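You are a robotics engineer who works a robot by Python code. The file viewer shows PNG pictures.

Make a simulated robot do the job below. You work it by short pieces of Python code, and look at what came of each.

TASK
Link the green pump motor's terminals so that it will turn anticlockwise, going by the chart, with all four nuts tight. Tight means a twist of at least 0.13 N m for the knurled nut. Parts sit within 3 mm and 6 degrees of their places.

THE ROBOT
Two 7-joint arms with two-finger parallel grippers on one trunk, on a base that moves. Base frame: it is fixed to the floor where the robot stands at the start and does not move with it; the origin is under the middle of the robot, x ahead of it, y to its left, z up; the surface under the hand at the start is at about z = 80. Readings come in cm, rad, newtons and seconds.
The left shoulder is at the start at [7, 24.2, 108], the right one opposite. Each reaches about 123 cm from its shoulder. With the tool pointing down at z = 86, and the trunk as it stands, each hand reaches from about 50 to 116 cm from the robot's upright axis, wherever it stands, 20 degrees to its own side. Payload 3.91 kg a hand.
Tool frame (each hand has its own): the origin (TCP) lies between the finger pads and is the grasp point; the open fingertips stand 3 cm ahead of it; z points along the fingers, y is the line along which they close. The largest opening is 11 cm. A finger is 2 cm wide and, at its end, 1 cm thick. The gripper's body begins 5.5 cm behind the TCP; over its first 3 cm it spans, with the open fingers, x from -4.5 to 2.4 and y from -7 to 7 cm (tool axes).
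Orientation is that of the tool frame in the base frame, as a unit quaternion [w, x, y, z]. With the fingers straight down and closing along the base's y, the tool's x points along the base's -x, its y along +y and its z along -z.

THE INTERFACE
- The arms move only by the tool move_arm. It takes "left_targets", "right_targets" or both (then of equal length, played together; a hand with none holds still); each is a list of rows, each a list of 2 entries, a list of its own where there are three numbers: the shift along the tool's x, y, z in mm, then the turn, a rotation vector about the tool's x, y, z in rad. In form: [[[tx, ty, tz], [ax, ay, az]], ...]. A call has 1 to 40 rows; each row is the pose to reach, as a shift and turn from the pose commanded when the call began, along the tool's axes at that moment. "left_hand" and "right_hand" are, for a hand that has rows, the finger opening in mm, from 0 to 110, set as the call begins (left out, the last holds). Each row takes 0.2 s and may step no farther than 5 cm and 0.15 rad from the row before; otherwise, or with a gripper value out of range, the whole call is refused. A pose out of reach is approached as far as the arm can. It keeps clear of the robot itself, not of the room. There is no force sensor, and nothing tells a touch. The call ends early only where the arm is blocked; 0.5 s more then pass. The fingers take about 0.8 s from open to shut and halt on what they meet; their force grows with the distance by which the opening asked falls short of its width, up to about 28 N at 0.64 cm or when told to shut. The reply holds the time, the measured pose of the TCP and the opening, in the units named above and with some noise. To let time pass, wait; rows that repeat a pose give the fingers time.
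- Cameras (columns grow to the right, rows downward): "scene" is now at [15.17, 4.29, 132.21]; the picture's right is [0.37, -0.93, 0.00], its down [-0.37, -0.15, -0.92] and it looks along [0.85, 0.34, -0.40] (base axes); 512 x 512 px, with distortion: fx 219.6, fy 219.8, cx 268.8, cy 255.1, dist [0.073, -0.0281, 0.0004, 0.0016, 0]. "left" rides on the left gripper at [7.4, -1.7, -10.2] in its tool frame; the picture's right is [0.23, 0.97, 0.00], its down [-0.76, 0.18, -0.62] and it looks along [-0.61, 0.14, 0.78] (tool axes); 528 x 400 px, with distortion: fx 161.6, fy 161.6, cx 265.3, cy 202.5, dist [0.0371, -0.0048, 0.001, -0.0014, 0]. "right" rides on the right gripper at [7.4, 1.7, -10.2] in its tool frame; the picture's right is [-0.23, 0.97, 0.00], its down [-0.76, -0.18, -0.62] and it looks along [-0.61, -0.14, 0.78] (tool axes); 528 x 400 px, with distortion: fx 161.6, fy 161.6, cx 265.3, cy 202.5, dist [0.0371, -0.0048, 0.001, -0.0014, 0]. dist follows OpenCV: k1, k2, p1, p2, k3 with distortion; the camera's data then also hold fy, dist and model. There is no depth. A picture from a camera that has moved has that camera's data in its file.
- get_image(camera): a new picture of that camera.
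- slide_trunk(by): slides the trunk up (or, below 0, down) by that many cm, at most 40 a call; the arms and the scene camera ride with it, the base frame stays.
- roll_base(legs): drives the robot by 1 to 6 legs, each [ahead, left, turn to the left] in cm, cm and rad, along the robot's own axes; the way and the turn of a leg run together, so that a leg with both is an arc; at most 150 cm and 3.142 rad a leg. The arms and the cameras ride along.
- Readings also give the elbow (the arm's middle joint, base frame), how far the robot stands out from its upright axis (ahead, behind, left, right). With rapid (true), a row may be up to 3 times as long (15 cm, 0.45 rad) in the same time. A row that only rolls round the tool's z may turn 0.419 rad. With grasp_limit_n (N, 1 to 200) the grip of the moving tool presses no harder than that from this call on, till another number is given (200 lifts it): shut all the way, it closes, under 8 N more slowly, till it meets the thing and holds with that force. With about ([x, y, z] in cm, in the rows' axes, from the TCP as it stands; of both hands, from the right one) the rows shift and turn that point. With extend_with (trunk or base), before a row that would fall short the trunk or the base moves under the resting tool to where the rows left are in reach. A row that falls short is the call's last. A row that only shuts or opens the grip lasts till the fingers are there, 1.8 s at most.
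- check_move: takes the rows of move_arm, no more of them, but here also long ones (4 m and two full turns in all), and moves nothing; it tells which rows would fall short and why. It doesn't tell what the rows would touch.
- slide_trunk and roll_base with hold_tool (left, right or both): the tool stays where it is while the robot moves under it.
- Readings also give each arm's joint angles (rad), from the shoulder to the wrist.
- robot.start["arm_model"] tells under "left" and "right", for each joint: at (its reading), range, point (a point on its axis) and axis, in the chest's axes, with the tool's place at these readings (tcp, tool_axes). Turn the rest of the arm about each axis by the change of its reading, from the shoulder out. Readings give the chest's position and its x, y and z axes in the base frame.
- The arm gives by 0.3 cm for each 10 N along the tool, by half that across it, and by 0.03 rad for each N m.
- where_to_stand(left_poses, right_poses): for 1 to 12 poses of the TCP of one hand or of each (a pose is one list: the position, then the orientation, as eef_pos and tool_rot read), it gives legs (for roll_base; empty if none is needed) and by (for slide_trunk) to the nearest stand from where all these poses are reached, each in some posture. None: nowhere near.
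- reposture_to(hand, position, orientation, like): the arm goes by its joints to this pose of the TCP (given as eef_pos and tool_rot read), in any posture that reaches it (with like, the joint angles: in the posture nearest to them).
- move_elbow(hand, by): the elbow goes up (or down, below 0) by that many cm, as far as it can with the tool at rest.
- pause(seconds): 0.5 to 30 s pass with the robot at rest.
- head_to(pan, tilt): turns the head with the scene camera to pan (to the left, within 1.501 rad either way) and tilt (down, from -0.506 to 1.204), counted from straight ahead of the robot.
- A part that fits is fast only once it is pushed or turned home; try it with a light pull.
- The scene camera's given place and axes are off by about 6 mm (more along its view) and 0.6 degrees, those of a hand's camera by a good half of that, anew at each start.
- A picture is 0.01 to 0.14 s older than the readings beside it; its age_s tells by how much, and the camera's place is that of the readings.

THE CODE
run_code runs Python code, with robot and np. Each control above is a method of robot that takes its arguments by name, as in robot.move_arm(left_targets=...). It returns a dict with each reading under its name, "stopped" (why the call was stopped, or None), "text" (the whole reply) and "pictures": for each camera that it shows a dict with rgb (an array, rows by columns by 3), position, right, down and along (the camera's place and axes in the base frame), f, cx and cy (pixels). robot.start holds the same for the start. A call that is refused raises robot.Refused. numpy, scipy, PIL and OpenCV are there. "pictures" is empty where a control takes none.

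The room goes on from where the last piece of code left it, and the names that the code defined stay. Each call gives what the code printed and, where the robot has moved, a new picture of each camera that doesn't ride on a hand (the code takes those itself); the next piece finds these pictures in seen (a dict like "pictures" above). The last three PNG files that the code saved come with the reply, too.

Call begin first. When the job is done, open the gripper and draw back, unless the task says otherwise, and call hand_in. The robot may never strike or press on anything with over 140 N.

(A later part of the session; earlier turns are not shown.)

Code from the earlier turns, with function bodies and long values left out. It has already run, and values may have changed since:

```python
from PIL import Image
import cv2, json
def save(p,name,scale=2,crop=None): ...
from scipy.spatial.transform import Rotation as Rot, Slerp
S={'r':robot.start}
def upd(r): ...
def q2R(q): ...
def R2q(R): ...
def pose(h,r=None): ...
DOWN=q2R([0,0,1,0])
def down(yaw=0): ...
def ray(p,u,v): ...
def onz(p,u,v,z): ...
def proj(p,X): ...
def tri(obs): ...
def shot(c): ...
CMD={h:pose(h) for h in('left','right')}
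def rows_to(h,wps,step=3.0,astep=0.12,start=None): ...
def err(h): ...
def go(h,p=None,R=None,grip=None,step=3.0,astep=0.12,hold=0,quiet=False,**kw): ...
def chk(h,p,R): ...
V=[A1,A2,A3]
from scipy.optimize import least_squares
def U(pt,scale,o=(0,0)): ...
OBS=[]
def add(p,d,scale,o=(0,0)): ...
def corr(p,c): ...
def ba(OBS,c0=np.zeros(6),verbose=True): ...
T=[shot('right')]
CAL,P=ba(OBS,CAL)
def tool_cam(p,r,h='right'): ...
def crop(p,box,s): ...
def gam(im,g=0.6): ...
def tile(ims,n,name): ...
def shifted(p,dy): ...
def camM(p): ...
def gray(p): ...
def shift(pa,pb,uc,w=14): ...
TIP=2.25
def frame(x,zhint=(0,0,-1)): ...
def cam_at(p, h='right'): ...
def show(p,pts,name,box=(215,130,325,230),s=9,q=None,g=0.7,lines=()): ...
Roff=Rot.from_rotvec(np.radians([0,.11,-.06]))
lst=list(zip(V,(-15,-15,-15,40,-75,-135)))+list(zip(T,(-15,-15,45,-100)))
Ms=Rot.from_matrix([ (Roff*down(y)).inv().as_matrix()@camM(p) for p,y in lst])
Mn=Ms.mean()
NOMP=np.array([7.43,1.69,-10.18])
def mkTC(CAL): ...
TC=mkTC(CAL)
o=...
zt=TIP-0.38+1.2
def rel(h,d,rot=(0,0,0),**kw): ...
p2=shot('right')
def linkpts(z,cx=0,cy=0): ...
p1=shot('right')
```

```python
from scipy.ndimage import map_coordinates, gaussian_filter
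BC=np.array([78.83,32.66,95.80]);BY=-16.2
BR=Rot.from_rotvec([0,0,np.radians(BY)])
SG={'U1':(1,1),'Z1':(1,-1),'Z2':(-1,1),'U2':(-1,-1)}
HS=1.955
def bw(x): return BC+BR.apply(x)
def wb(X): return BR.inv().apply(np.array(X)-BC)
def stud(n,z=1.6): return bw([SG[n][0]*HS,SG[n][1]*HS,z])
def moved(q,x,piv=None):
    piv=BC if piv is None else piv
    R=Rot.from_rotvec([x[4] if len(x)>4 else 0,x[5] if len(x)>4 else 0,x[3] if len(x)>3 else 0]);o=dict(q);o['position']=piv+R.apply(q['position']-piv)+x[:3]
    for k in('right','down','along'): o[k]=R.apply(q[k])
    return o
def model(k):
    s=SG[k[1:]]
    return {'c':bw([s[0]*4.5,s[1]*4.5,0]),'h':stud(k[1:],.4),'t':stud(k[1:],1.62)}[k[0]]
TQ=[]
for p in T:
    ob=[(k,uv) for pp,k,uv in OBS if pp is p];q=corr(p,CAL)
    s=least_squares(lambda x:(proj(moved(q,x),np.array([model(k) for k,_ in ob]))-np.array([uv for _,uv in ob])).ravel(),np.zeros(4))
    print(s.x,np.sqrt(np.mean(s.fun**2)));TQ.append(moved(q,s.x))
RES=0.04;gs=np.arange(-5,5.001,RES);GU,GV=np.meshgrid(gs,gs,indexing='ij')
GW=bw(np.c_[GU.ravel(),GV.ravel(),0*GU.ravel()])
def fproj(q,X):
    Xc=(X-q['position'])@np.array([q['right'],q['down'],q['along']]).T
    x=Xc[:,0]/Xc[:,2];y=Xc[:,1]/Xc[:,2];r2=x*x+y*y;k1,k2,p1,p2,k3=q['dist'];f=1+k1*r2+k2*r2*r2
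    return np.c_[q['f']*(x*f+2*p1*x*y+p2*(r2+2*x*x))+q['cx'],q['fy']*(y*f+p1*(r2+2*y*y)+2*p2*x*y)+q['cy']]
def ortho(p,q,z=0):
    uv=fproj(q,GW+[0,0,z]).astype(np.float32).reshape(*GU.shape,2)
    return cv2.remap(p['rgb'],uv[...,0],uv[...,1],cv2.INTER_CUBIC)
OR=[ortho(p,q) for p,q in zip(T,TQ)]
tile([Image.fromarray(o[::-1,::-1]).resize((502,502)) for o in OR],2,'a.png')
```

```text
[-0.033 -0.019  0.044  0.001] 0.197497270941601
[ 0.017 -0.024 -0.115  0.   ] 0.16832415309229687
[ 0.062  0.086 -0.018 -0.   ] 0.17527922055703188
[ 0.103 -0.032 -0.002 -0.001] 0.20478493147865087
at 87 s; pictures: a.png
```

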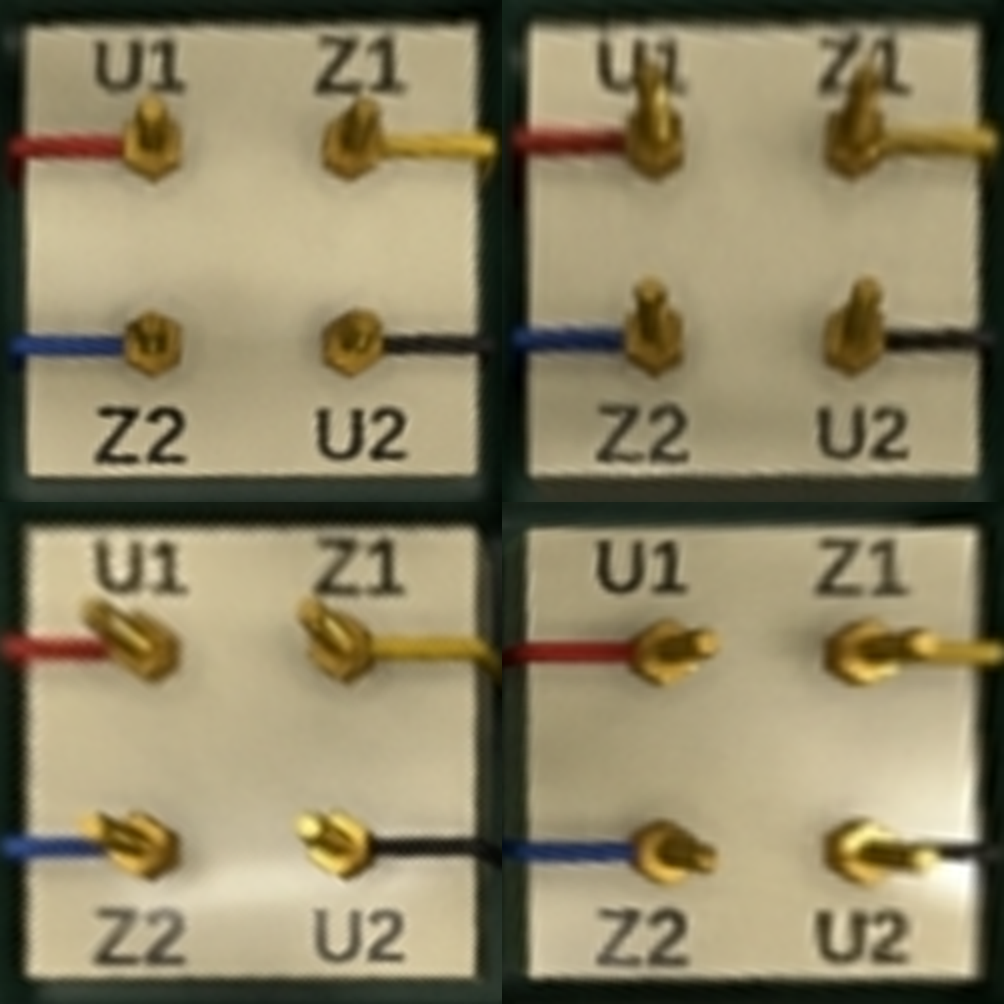

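```python
import itertools
def normim(rgb):
    g=rgb.astype(np.float32).mean(2)
    g=cv2.GaussianBlur(g,(0,0),0.6)
    return g
def northo(g,q):
    uv=fproj(q,GW).astype(np.float32).reshape(*GU.shape,2)
    o=cv2.remap(g,uv[...,0],uv[...,1],cv2.INTER_CUBIC)
    return o,uv
INB=(abs(GU)<4.35)&(abs(GV)<4.35)
def white(o,m):
    w=cv2.dilate(np.where(m&INB,o,0).astype(np.float32),cv2.getStructuringElement(cv2.MORPH_ELLIPSE,(17,17)))
    ok=(m&INB).astype(np.float32)
    return gaussian_filter(w*ok,8)/(gaussian_filter(ok,8)+1e-6)+1e-3
def hullmask(M,q,pts):
    uv=fproj(q,np.array(pts,float));h=cv2.convexHull(np.round(uv*4).astype(np.int32));cv2.fillConvexPoly(M,h,0,cv2.LINE_8,2)
def box(xs,ys,zs): return list(itertools.product(xs,ys,zs))
def cyl(c,r,z0,z1): return [[c[0]+r*np.cos(a),c[1]+r*np.sin(a),z] for a in np.linspace(0,6.283,16) for z in(z0,z1)]
NUTS_ON=set()
def occl(q,gap,held=None):
    M=np.ones((400,528),np.uint8)
    for s in(1,-1):
        hullmask(M,TC,box((-1.25,1.25),(s*(gap/2-.2),s*(gap/2+1.2)),(2.4,-5.5)))
        hullmask(M,TC,box((-1.3,1.3),(s*(gap/2-.2),s*(gap/2+1.7)),(0.5,-5.5)))
    cv2.fillConvexPoly(M,np.array([[0,315],[150,248],[400,218],[527,225],[527,399],[0,399]],np.int32),0)
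    if held is not None: hullmask(M,TC,held)
    for n in SG:
        c=stud(n);hullmask(M,q,cyl(c,0.8,95.8,96.5)+cyl(c,.4,95.8,97.6))
        if n in NUTS_ON: hullmask(M,q,cyl(c,1.25,96,98.4))
    return M
FEAT=((abs(GU)>2.8)&(abs(GV)<3.4)&(abs(GV)>.9)|(abs(GU)>4.1)|(abs(GV)>4.1)&(abs(abs(GU)-HS)>.8))&(abs(GU)<4.75)&(abs(GV)<4.75)
def sample_mask(M,uv): return cv2.remap(M,uv[...,0],uv[...,1],cv2.INTER_NEAREST)>0
acc=0;wt=0
for p,q in zip(T,TQ):
    o,uv=northo(normim(p['rgb']),q);m=sample_mask(occl(q,11),uv);n=o/white(o,m);acc=acc+n*m;wt=wt+m
TEM=acc/np.maximum(wt,1);TEMOK=wt>0
def locate(p,q,gap,held=None,verbose=True,dof=4):
    g=normim(p['rgb']);x=np.zeros(dof);sg=np.array([.3,.3,.15,.004,.003,.003])[:dof]
    for blur in(2.5,0.8,0):
        q1=moved(q,x);o,uv=northo(g,q1);m=sample_mask(occl(q1,gap,held),uv);W=white(o,m)
        mm=(m&FEAT&TEMOK&(W>20));mm[1::2]=False;mm[:,1::2]=False
        gb=cv2.GaussianBlur(g,(0,0),blur) if blur else g
        tb=gaussian_filter(TEM,blur*2) if blur else TEM
        X=GW[mm.ravel()];t=tb[mm];w=W[mm]
        def f(x):
            uv=fproj(moved(q,x),X)
            v=map_coordinates(gb,[uv[:,1],uv[:,0]],order=1)/w
            A=np.c_[t,np.ones(len(t))];v=v-A@np.linalg.lstsq(A,v,rcond=None)[0]
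            return np.r_[v/0.08,x/sg*6]
        s=least_squares(lambda y:f((y-1)*sg),x/sg+1,loss='soft_l1',diff_step=0.03);x=(s.x-1)*sg
    if verbose: print('loc',x[:3],np.degrees(x[3:]),'n',mm.sum(),'rms',round(np.sqrt(np.mean(s.fun**2))*.08,3))
    return moved(q,x),x
for p,q in zip(T,TQ): locate(p,moved(q,np.array([.2,-.15,0,0])),11)
def tool_of(q):
    M=np.array([q['right'],q['down'],q['along']]).T;Mt=np.array([TC['right'],TC['down'],TC['along']]).T
    R=Rot.from_matrix(M@Mt.T);return q['position']-R.apply(TC['position']),R
r=go('right',[85,62,104],down(-100),astep=.12)
mid=(stud('U2')+stud('Z1'))/2
r=go('right',[mid[0],mid[1],104],down(BY),astep=.12)
r=go('right',[mid[0],mid[1],100.3],down(BY),step=1.5,hold=2)
p=shot('right');HL=box((-2.95,2.95),(-.85,.85),(1.8,2.2))
q,x=locate(p,cam_at(p),1.35,HL);print(tool_of(q)[0],CMD['right'][0])
show(p,[stud(n) for n in SG]+[model('c'+n) for n in SG],'a.png',q=q,box=(205,110,345,230),s=7)
```

```text
loc [-0.184  0.152 -0.025] [-0.067] n 4706 rms 0.034
loc [-0.229  0.168  0.055] [-0.001] n 4340 rms 0.036
loc [-0.233  0.124  0.083] [0.077] n 4680 rms 0.043
loc [-0.214  0.151  0.027] [0.02] n 4816 rms 0.049
right t 88.9 pos [ 85.03  62.03 104.13] err [0.03 0.03 0.13] [0.249 0.06  0.183] gap 1.35 j7 -0.288
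right t 91.9 pos [ 78.27  30.7  104.17] err [-0.015 -0.083  0.17 ] [0.357 0.065 0.102] gap 1.35 j7 -1.909
right t 93.8 pos [ 78.38  30.86 100.41] err [0.095 0.077 0.11 ] [-0.211  0.146 -0.012] gap 1.35 j7 -1.902
loc [-0.045  0.02   0.19 ] [-0.053] n 3313 rms 0.058
[ 78.237  30.803 100.49 ] [ 78.285  30.783 100.3  ]
at 94 s; pictures: scene, a.png
```

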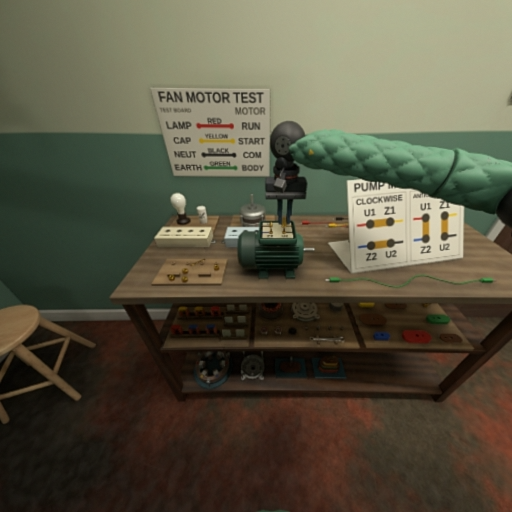

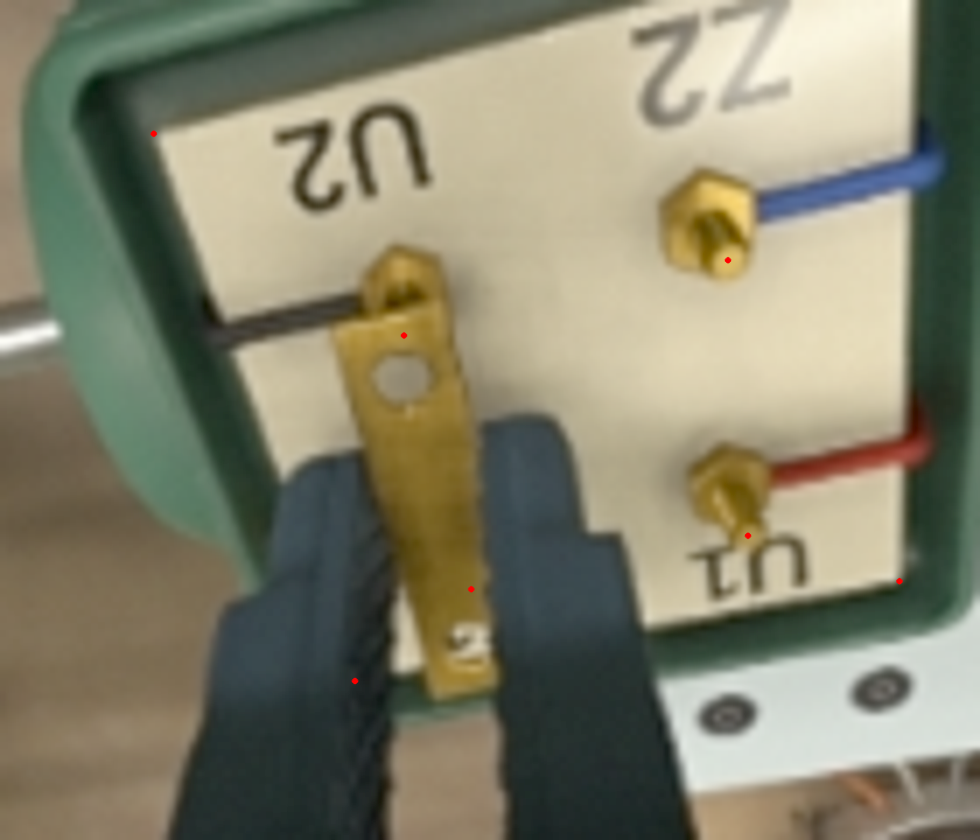

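```python
for z in (1.8,2.0,2.2):
    h1=onz(TC,*U((403,379),7,(205,110)),z);h2=onz(TC,*U((470,643),7,(205,110)),z)
    c1=onz(TC,*U((333,322),7,(205,110)),z);c2=onz(TC,*U((444,298),7,(205,110)),z);c3=onz(TC,*U((434,699),7,(205,110)),z)
    print(z,h1,h2,np.linalg.norm(h1-h2),c1,c2,c3,np.linalg.norm(c1-c3))
    h1=onz(TC,*U((428,304),9,(215,130)),z);h2=onz(TC,*U((513,644),9,(215,130)),z);print('   ',h1,h2,np.linalg.norm(h1-h2))
```

```text
1.8 [1.925 0.017 1.8  ] [-1.975 -0.043  1.8  ] 3.900479177653348 [ 2.75  -0.566  1.8  ] [2.731 0.679 1.8  ] [-2.834 -0.743  1.8  ] 5.586994835455054
    [1.957 0.022 1.8  ] [-1.934 -0.049  1.8  ] 3.8920317549375207
2.0 [ 1.836 -0.01   2.   ] [-2.129 -0.071  2.   ] 3.965592913951056 [ 2.674 -0.602  2.   ] [2.655 0.664 2.   ] [-3.003 -0.782  2.   ] 5.680262890953648
    [ 1.868 -0.005  2.   ] [-2.088 -0.077  2.   ] 3.95700447182965
2.2 [ 1.746 -0.037  2.2  ] [-2.284 -0.098  2.2  ] 4.0307066502487645 [ 2.599 -0.639  2.2  ] [2.579 0.648 2.2  ] [-3.172 -0.822  2.2  ] 5.773530946452238
    [ 1.779 -0.031  2.2  ] [-2.242 -0.105  2.2  ] 4.021977188721776
at 94 s; pictures: none, as the robot has not moved
```

```python
def path(h,wps,hold=0,grip=None,step=3.0,astep=.12,**kw):
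    rows,end=rows_to(h,wps,step,astep);rows+=[rows[-1]]*hold
    a={h+'_targets':rows}
    if grip is not None: a[h+'_hand']=grip
    r=upd(robot.move_arm(**a,**kw));CMD[h]=end
    if r['stopped']: print('STOPPED',r['stopped'],r['text']);CMD[h]=pose(h)
    return r
OFF={'x':np.zeros(4)}
def look(held=None,verbose=False):
    p=shot('right');q0=moved(cam_at(p),OFF['x']*[1,1,1,0])
    q,x=locate(p,q0,S['r']['right_finger_gap'],held,verbose)
    tp,tR=tool_of(q);OFF['x'][:3]=tp-CMD['right'][0];p['q']=q
    return p,tp,tR
def servo(goal,R,held=None,tol=.03,n=5,up=.4,ztol=.08):
    for i in range(n+1):
        p,tp,tR=look(held);e=goal-tp
        print(' servo err',e,'yaw',np.degrees((R*tR.inv()).as_rotvec())[2].round(2))
        if (np.linalg.norm(e[:2])<tol and abs(e[2])<ztol) or i==n: break
        c=CMD['right'][0]+e*(1 if np.linalg.norm(e)>.15 else .8)
        path('right',[(c+[0,0,up],R),(c,R)],hold=2,step=1)
    return p,tp,tR
h1=np.array([1.895,.01,1.9]);h2=np.array([-2.03,-.06,1.9])
def link_pose(h1,h2,sa,sb,zlink):
    d=h2-h1;w=stud(sb)-stud(sa)
    dw=DOWN.apply(d);R=down(np.degrees(np.arctan2(w[1],w[0])-np.arctan2(dw[1],dw[0])))
    m=(stud(sa)+stud(sb))/2;m[2]=zlink
    return m-R.apply((h1+h2)/2),R
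gp,gR=link_pose(h1,h2,'U2','Z1',97.42+.3)
print(gp)
p,tp,tR=servo(gp,gR,HL)
show(p,[stud(n) for n in SG]+[model('c'+n) for n in SG],'a.png',q=p['q'],box=(225,130,315,225),s=10)
```

```text
[78.226 30.824 99.62 ]
 servo err [-0.012  0.021 -0.87 ] yaw 1.07
 servo err [ 0.066 -0.024  0.019] yaw 0.09
 servo err [-0.043  0.024 -0.03 ] yaw 0.1
 servo err [ 0.018  0.012 -0.005] yaw 0.12
at 97 s; pictures: scene, a.png
```

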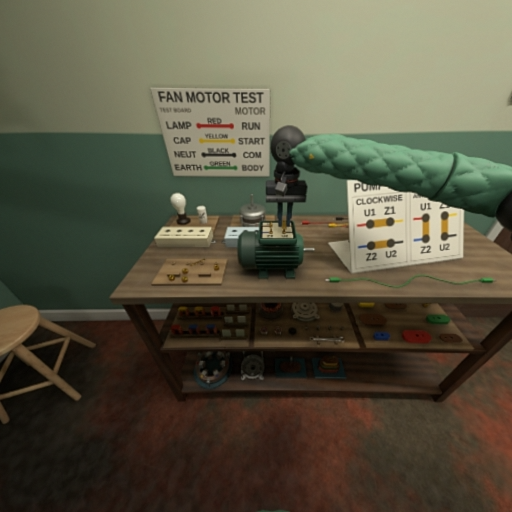

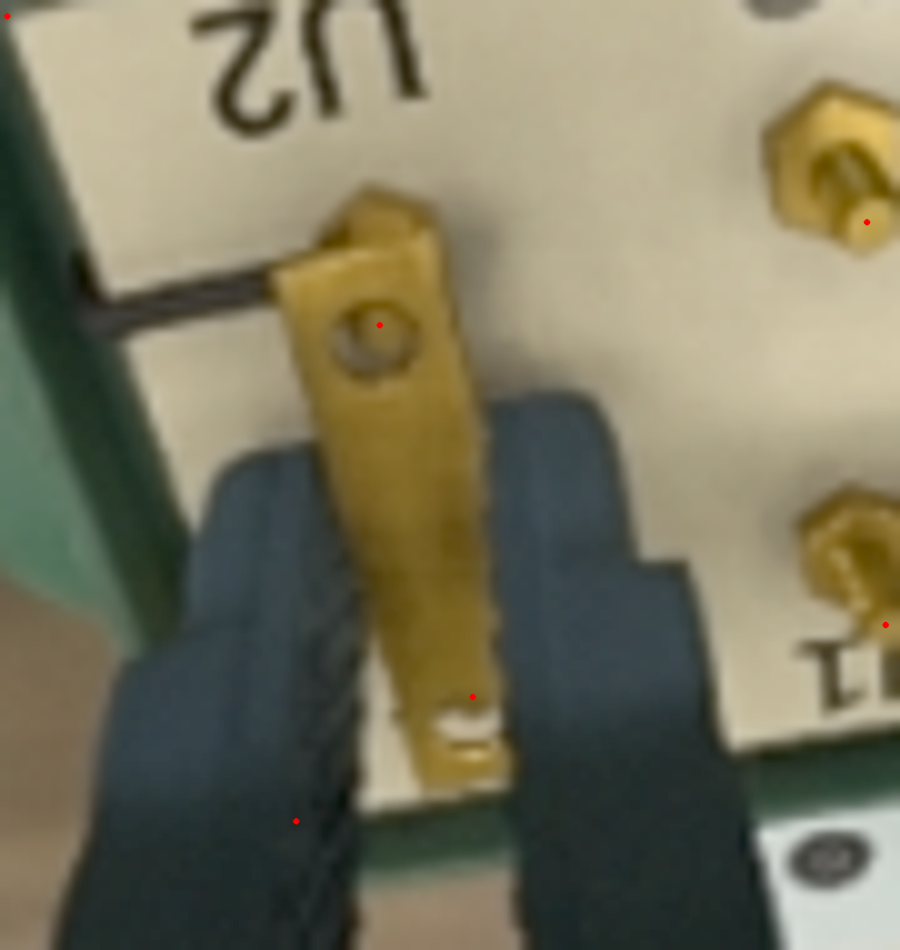

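```python
ims=[]
for k in range(2):
    r=go('right',CMD['right'][0]+[0,0,-.3],step=.15,hold=1,quiet=True)
    p,tp,tR=look(HL);print(tp-gp)
    ims.append(show(p,[],None,q=p['q'],box=(235,135,300,220),s=8))
tile(ims,2,'a.png')
```

```text
[-0.019 -0.013 -0.354]
[-0.019 -0.016 -0.603]
at 98 s; pictures: scene, a.png
```

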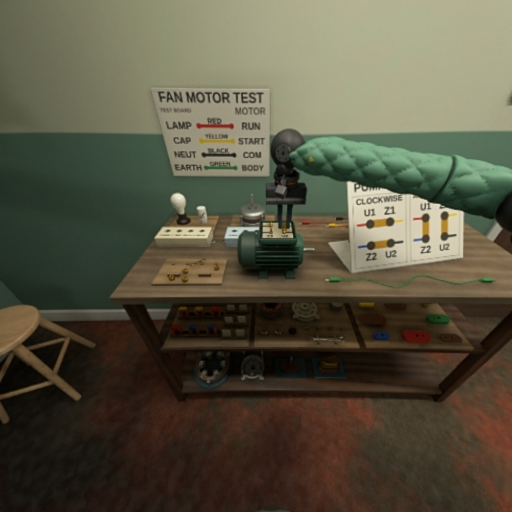

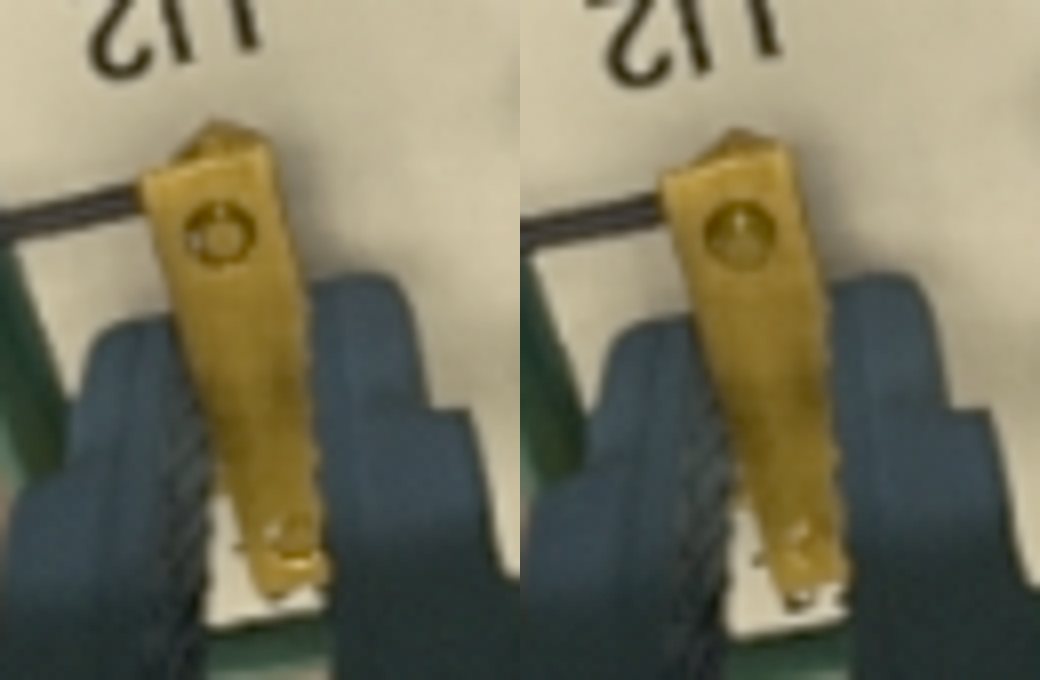

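```python
r=go('right',CMD['right'][0]+[0,0,-.7],step=.2,hold=1)
p,tp,tR=look(HL);print(tp-gp)
r=go('right',grip=21,hold=4)
r=go('right',CMD['right'][0]+[0,0,4],step=1)
r=go('right',[76,33.5,102.5],down(BY),grip=60,hold=3)
p,tp,tR=look(None,True)
show(p,[],'a.png',q=p['q'],box=(205,110,345,230),s=7)
```

```text
right t 99.4 pos [78.33 30.74 98.3 ] err [ 0.039 -0.064  0.178] [0.258 0.197 0.004] gap 1.36 j7 -1.922
[-0.013 -0.017 -1.151]
right t 101.3 pos [78.51 30.74 98.15] err [ 0.219 -0.064  0.028] [0.015 0.114 0.004] gap 2.15 j7 -1.922
right t 102.5 pos [ 78.25  30.88 102.15] err [-0.041  0.076  0.028] [0.129 0.098 0.004] gap 2.15 j7 -1.922
right t 103.7 pos [ 76.04  33.59 102.63] err [0.04 0.09 0.13] [ 0.016  0.113 -0.012] gap 5.93 j7 -1.836
loc [ 0.125 -0.114 -0.263] [-0.009] n 3825 rms 0.039
at 104 s; pictures: scene, a.png
```

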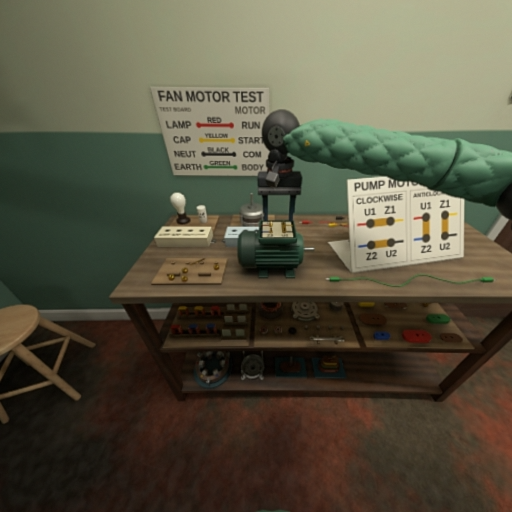

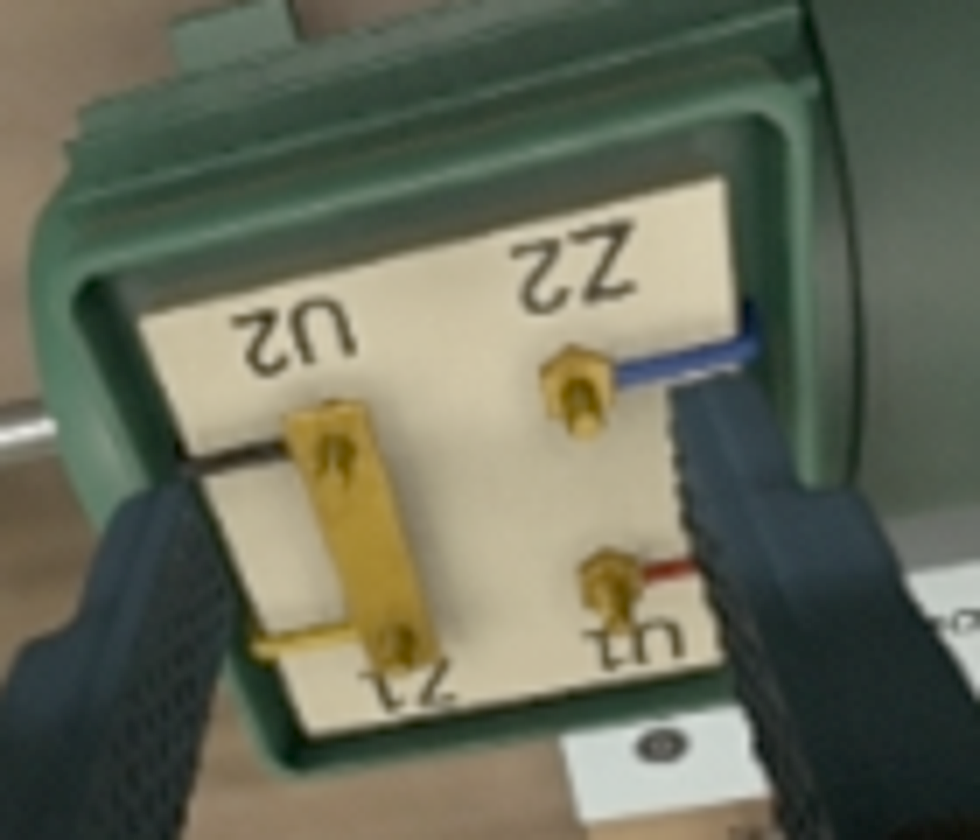

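```python
dB=P['B2']-P['B1'];dB[2]=0;dB/=np.linalg.norm(dB);nB=np.array([dB[1],-dB[0],0]);print(dB,nB)
yB=np.degrees(np.arctan2(-dB[1],-dB[0]))-360;print(yB)
gB=P['B1']+1.12*dB-0.3*nB;gB[2]=83.7
r=go('right',[84,58,103],down(-110),grip=24)
r=go('right',[gB[0],gB[1],92],down(-200))
r=go('right',gB+[0,0,1.2],down(yB),hold=3,step=1.5)
p=shot('right')
show(p,[P[k] for k in('Ba','Bb','Bc','Bd','B1','B2','p2','p3')],'a.png',q=cam_at(p),box=(215,120,325,220))
```

```text
[ 0.405 -0.914  0.   ] [-0.914 -0.405  0.   ]
-246.0833872048968
right t 107.0 pos [ 83.99  58.12 103.17] err [-0.01  0.12  0.17] [-0.094 -0.066 -0.044] gap 2.38 j7 -0.106
right t 110.2 pos [87.2  60.35 92.05] err [-0.016  0.055  0.05 ] [-0.153 -0.206  0.19 ] gap 2.38 j7 1.422
right t 112.3 pos [87.11 60.41 84.99] err [-0.106  0.115  0.09 ] [ 0.159  0.034 -0.089] gap 2.38 j7 2.231
at 112 s; pictures: scene, a.png
```

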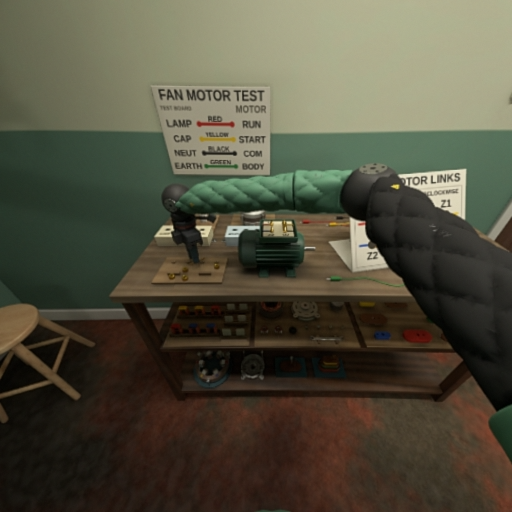

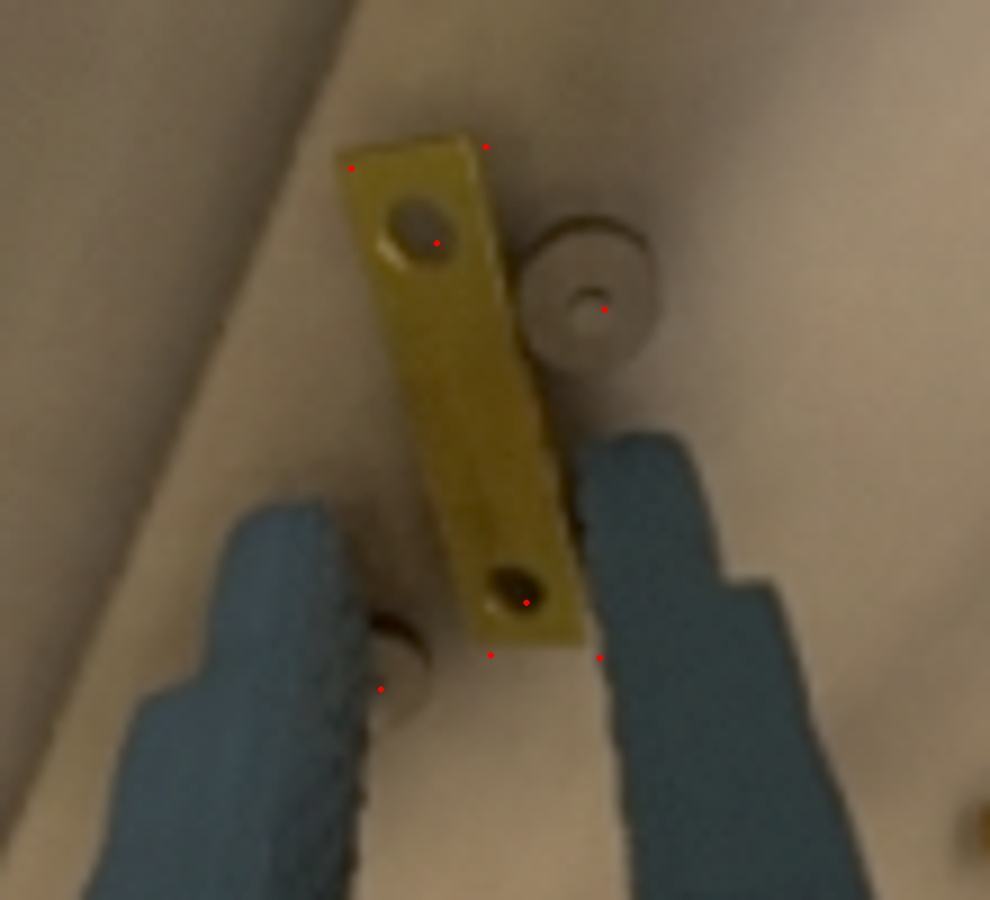

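```python
r=rel('right',[.14,-.1,0.5],hold=1)
pp=shot('right')
for i in range(7):
    r=rel('right',[0,0,0.15],hold=1,quiet=True);p=shot('right')
    s=[shift(pp,p,proj(cam_at(pp),P[k])[0]) for k in('B2','n4','p1')]
    print(CMD['right'][0][2].round(2),pose('right')[0][2],p['position'][2]-10.18,s);pp=p
    if CMD['right'][0][2]<83.56:break
show(p,[P[k] for k in('Ba','Bb','Bc','Bd','B1','B2','p2','p3')],'a.png',q=cam_at(p),box=(215,120,325,220))
```

```text
right t 113.1 pos [87.39 60.32 84.51] err [0.026 0.112 0.11 ] [ 0.159  0.034 -0.089] gap 2.38 j7 2.225
84.25 84.28 84.35 [array([-0.066,  0.727]), array([1.342, 0.442]), array([0.565, 0.295])]
84.1 84.17 84.11000000000001 [array([0.039, 0.754]), array([1.172, 0.574]), array([0.541, 0.452])]
83.95 84.05 83.97 [array([ 0.33 , -0.255]), array([ 2.537, -1.284]), array([ 1.464, -1.349])]
83.8 83.75 83.75999999999999 [array([-3.284,  8.259]), array([1.417, 0.855]), array([0.703, 0.686])]
83.65 83.89 83.87 [array([-0.484,  0.801]), array([-1.151,  1.209]), array([-0.874,  1.206])]
83.5 83.89 83.87 [array([-0.006,  0.012]), array([-0.  , -0.01]), array([-0.008, -0.009])]
at 117 s; pictures: scene, a.png
```

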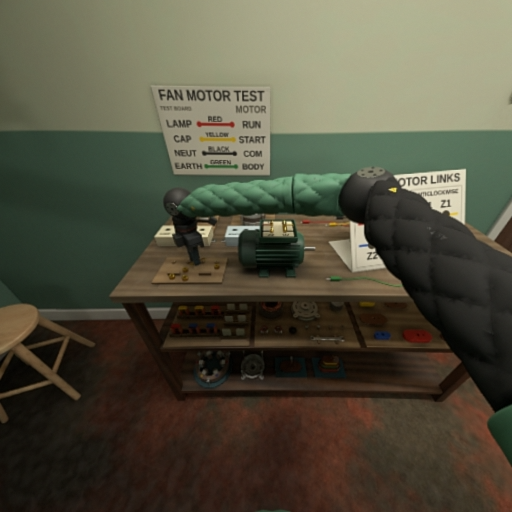

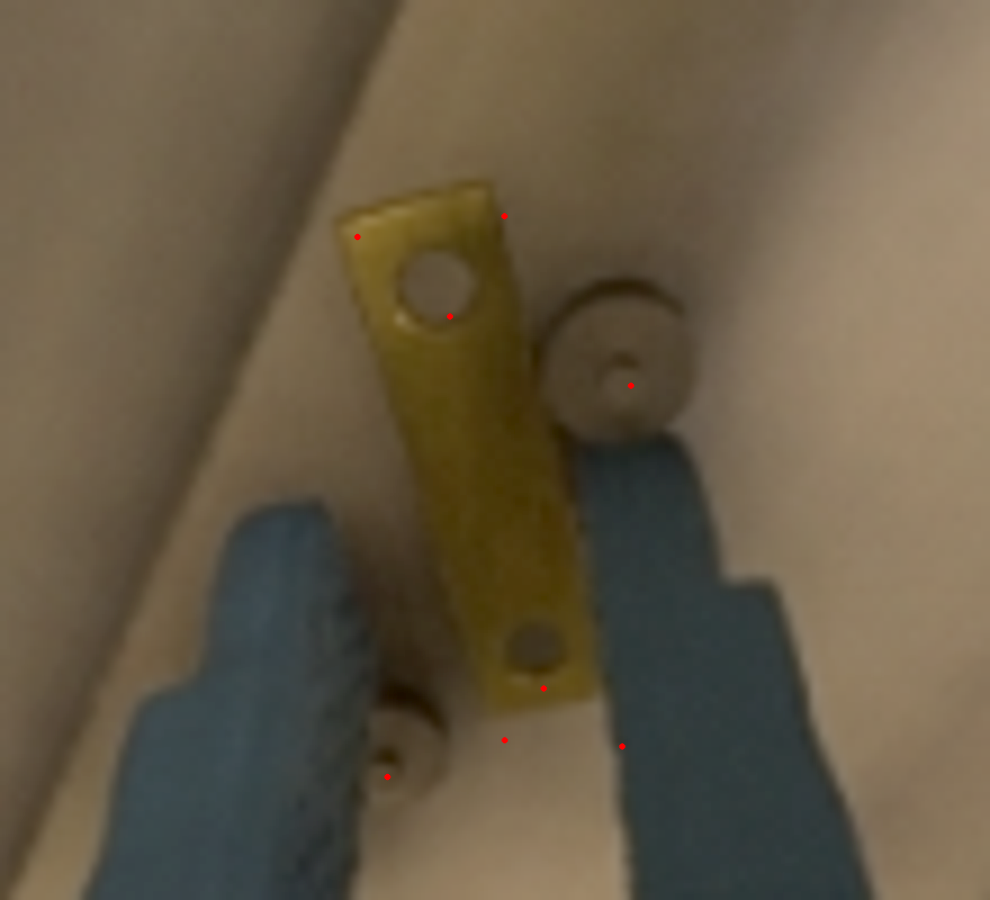

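```python
for z in (2.0,2.15,2.3,2.45):
    f=lambda pt:onz(TC,*U(pt,9,(215,120)),z)
    h1,h2,c1,c2,c3=map(f,((436,288),(537,647),(337,219),(492,183),(486,719)))
    print(z,h1,h2,np.linalg.norm(h1-h2).round(3),c1,c2,c3,np.linalg.norm(c1-c3).round(3), 'peg',f((622,380)))
q=cam_at(p)
im=show(p,[P[k] for k in P if k[0] in 'nmp'],'a.png',q=moved(q,np.array([0,0,.3])),box=(130,30,450,260),s=4)
```

```text
2.0 [2.789 0.3   2.   ] [-1.049  0.396  2.   ] 3.838 [ 3.54  -0.356  2.   ] [3.526 0.956 2.   ] [-1.826 -0.312  2.   ] 5.367 peg [1.597 1.707 2.   ]
2.15 [2.733 0.284 2.15 ] [-1.151  0.38   2.15 ] 3.886 [ 3.494 -0.38   2.15 ] [3.48  0.948 2.15 ] [-1.939 -0.336  2.15 ] 5.433 peg [1.527 1.708 2.15 ]
2.3 [2.678 0.268 2.3  ] [-1.254  0.365  2.3  ] 3.933 [ 3.448 -0.405  2.3  ] [3.433 0.94  2.3  ] [-2.051 -0.36   2.3  ] 5.499 peg [1.457 1.709 2.3  ]
2.45 [2.622 0.251 2.45 ] [-1.357  0.35   2.45 ] 3.98 [ 3.401 -0.429  2.45 ] [3.387 0.931 2.45 ] [-2.163 -0.384  2.45 ] 5.565 peg [1.387 1.71  2.45 ]
at 117 s; pictures: a.png
```

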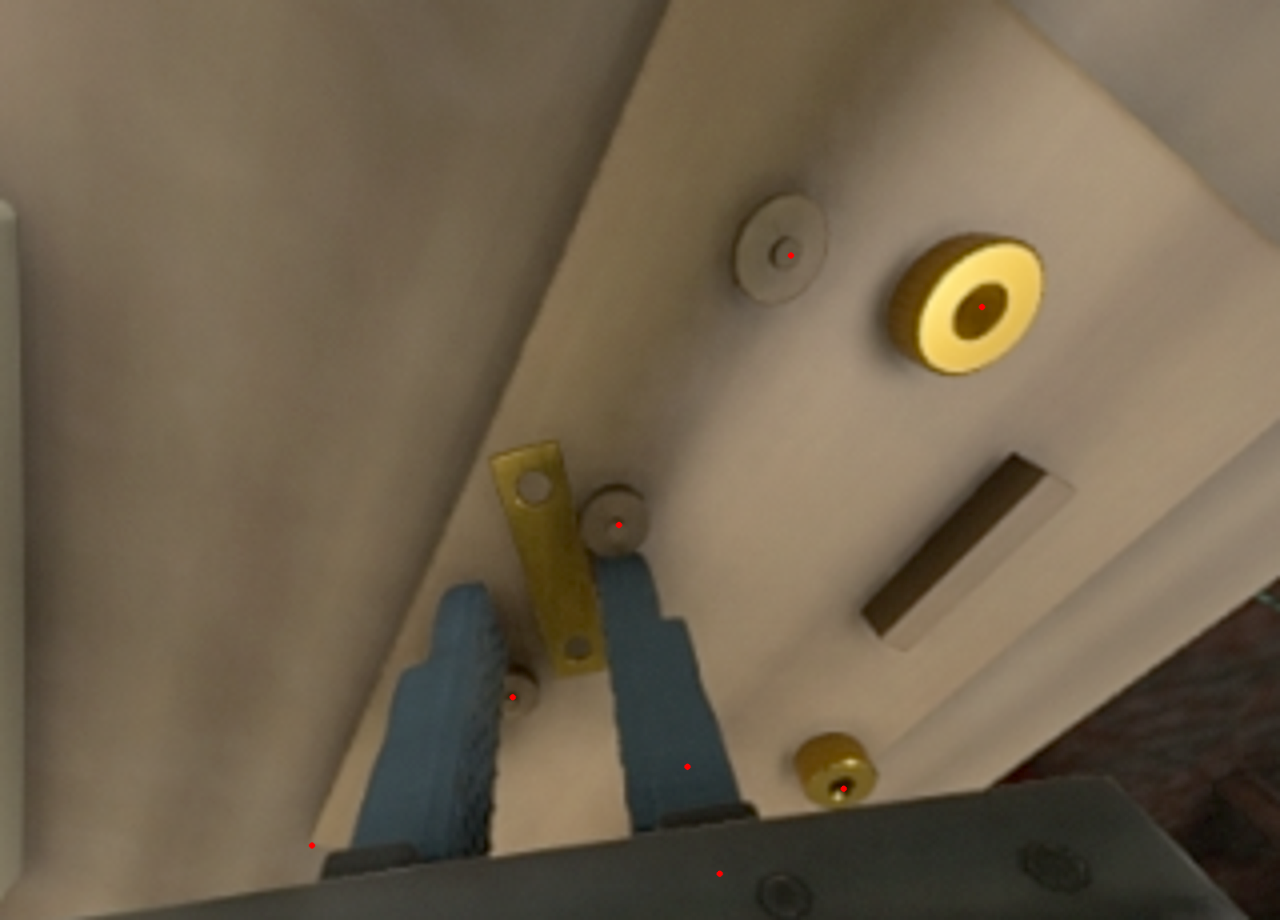

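```python
r=rel('right',[0,0,-0.12],hold=1)
r=go('right',grip=0,hold=7,grasp_limit_n=12)
p1=shot('right')
r=rel('right',[0,0,-1.0],step=.25,hold=1)
p2=shot('right')
tile([show(p,linkpts(2.1,.8),None,q=TC,s=6,box=(215,120,325,220)) for p in(p1,p2)],2,'a.png')
```

```text
right t 117.4 pos [87.4  60.21 83.89] err [0.036 0.002 0.27 ] [ 0.159  0.034 -0.089] gap 2.37 j7 2.224
right t 120.0 pos [87.43 60.21 83.89] err [0.066 0.002 0.27 ] [ 0.062  0.096 -0.089] gap 1.38 j7 2.224
right t 121.1 pos [87.4  60.13 84.73] err [ 0.036 -0.078  0.11 ] [-0.034  0.159 -0.248] gap 1.38 j7 2.224
at 121 s; pictures: scene, a.png
```

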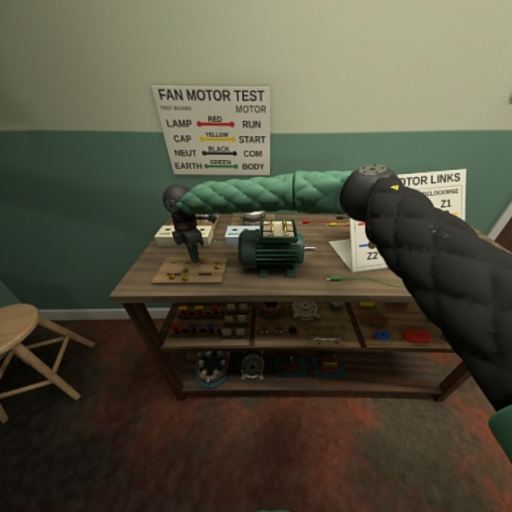

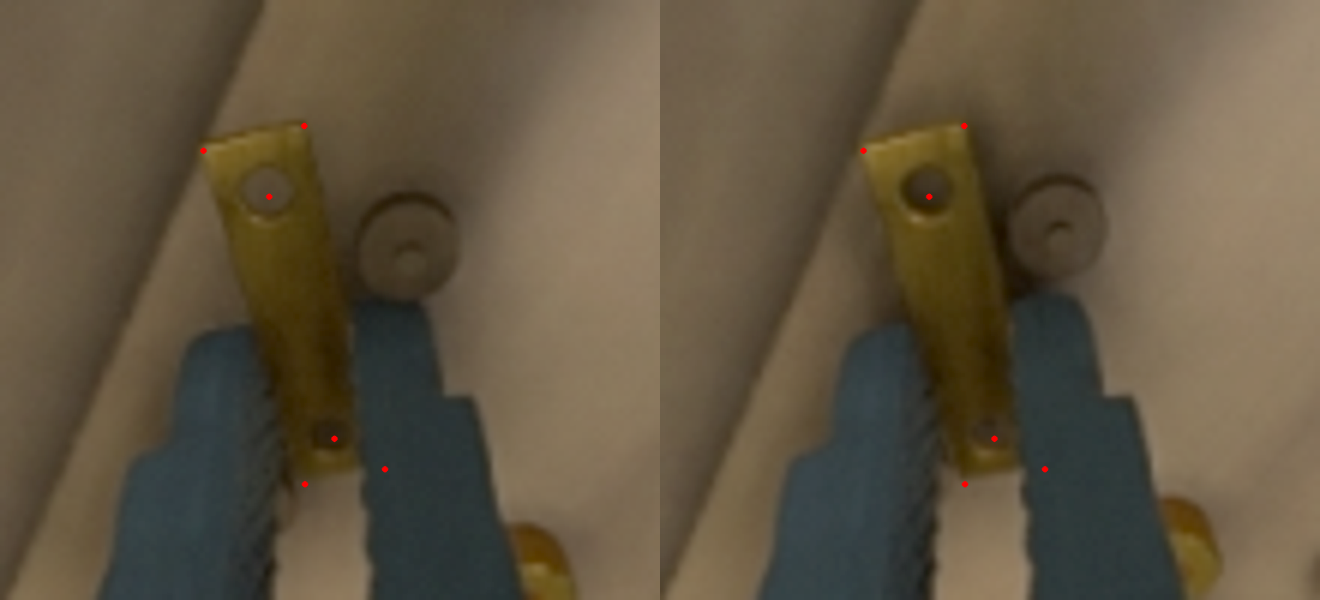

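```python
r=rel('right',[0,0,-3],step=.75)
r=go('right',[86,59,103],down(-220),step=1.5,astep=.08)
h1=np.array([2.8,0,2.17]);h2=np.array([-1.1,-.05,2.17])
gp,gR=link_pose(h1,h2,'U1','Z2',97.42+.3)
r=go('right',[gp[0],gp[1],103],gR,step=2,astep=.08)
r=go('right',gp+[0,0,1.2],gR,step=1,hold=2)
HL=box((-2.1,3.8),(-.85,.85),(2,2.4))
p,tp,tR=look(HL,True);print(tp-CMD['right'][0])
show(p,[stud(n) for n in SG]+[model('c'+n) for n in SG],'a.png',q=p['q'],box=(225,120,315,215),s=10)
```

```text
right t 122.3 pos [87.53 60.12 87.78] err [ 0.166 -0.088  0.16 ] [-0.096  0.062 -0.248] gap 1.38 j7 2.224
right t 124.9 pos [ 86.01  59.01 103.03] err [0.01 0.01 0.03] [0.    0.    0.014] gap 1.38 j7 1.77
right t 128.0 pos [ 78.41  34.72 103.11] err [-0.14 -0.02  0.11] [ 0.114 -0.015  0.064] gap 1.38 j7 1.257
right t 128.8 pos [ 78.6   34.62 101.26] err [ 0.05 -0.12  0.17] [ 0.015  0.114 -0.049] gap 1.38 j7 1.257
loc [-0.109 -0.131  0.053] [-0.071] n 3420 rms 0.072
[-0.06  -0.241  0.137]
at 129 s; pictures: scene, a.png
```

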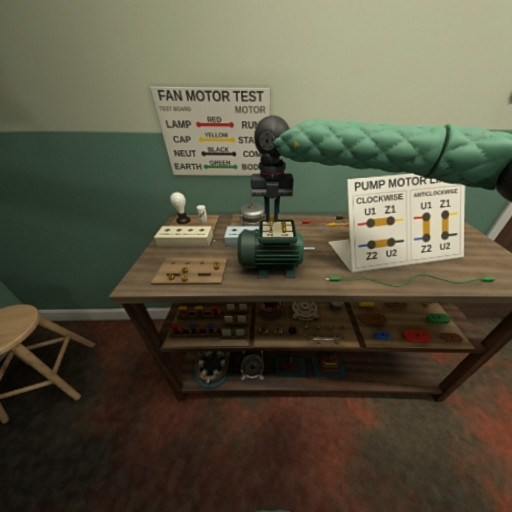

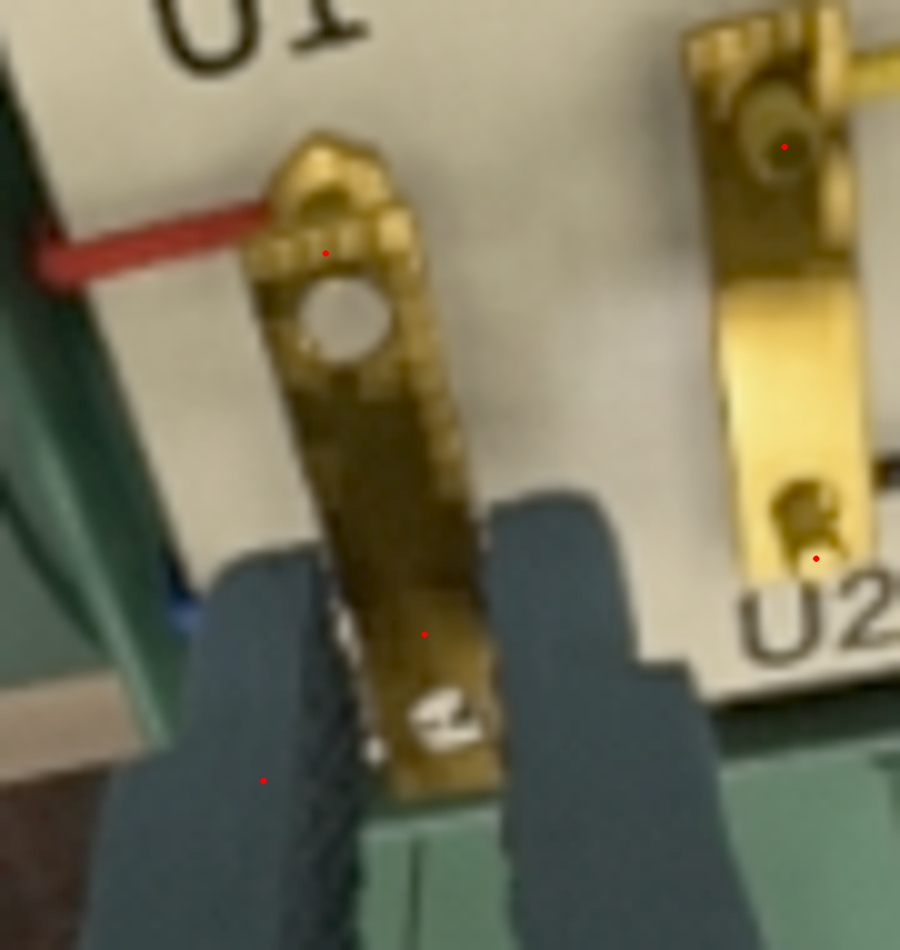

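```python
for z in (2.0,2.15,2.3):
    h1=onz(TC,*U((345,318),10,(225,120)),z);h2=onz(TC,*U((449,719),10,(225,120)),z);print(h1,h2,np.linalg.norm(h1-h2))
h1=onz(TC,*U((345,318),10,(225,120)),2.15);h2=onz(TC,*U((449,719),10,(225,120)),2.15)
gp,gR=link_pose(h1,h2,'U1','Z2',97.42+.3)
p,tp,tR=servo(gp,gR,HL)
show(p,[stud(n) for n in SG]+[model('c'+n) for n in SG],'a.png',q=p['q'],box=(225,120,315,215),s=10)
```

```text
[2.874 0.009 2.   ] [-0.949 -0.029  2.   ] 3.822910400113456
[ 2.82  -0.011  2.15 ] [-1.05  -0.049  2.15 ] 3.8699886022418895
[ 2.765 -0.031  2.3  ] [-1.152 -0.069  2.3  ] 3.917066804370322
 servo err [ 0.024  0.247 -1.359] yaw -0.09
 servo err [ 0.065 -0.024 -0.019] yaw -0.11
 servo err [ 0.01  -0.005 -0.004] yaw -0.1
at 131 s; pictures: scene, a.png
```

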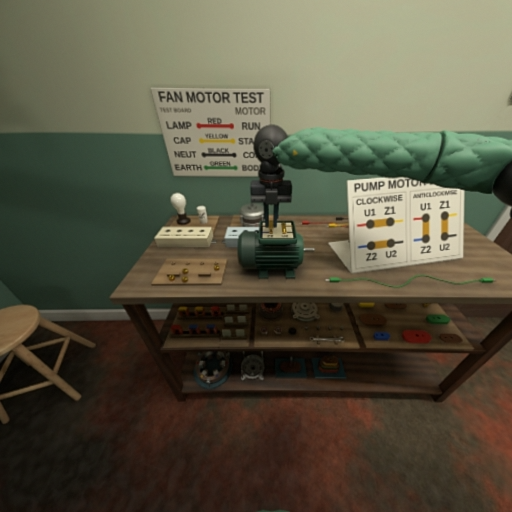

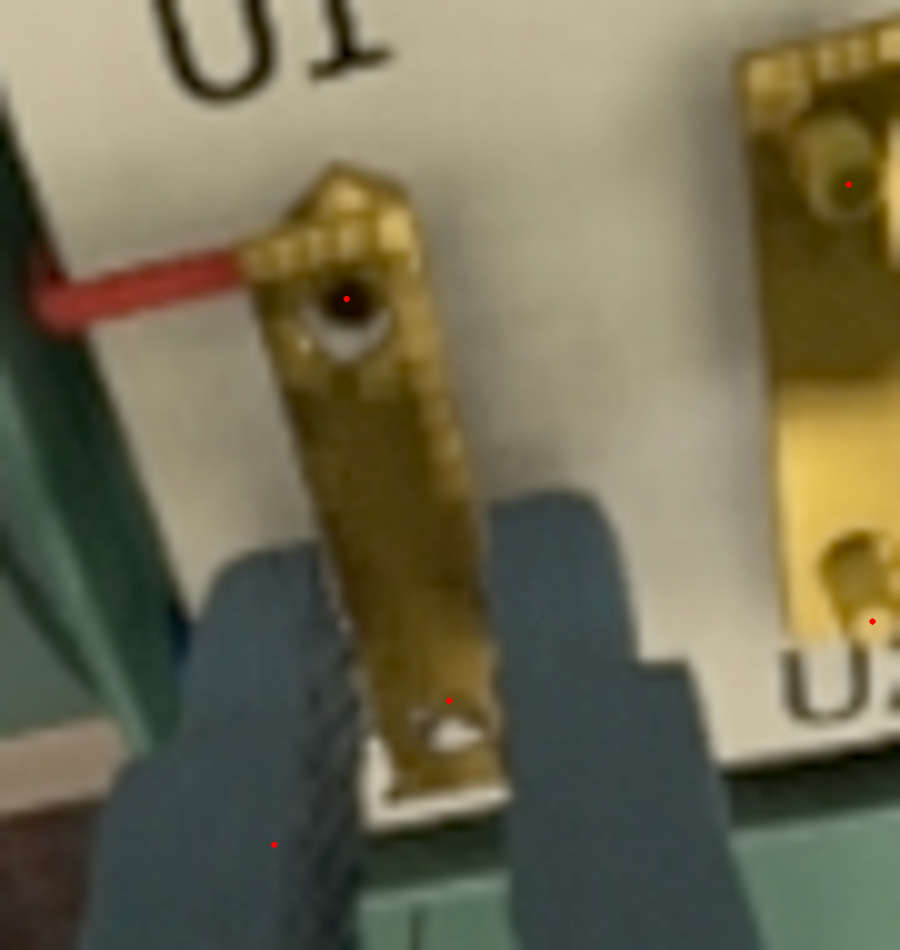

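```python
ims=[]
for k in range(2):
    r=go('right',CMD['right'][0]+[0,0,-.3],step=.15,hold=1,quiet=True)
    p,tp,tR=look(HL);print(tp-gp)
    ims.append(show(p,[],None,q=p['q'],box=(235,125,300,210),s=8))
tile(ims,2,'a.png')
```

```text
[ 0.026 -0.014 -0.209]
[ 0.066  0.039 -0.534]
at 132 s; pictures: scene, a.png
```

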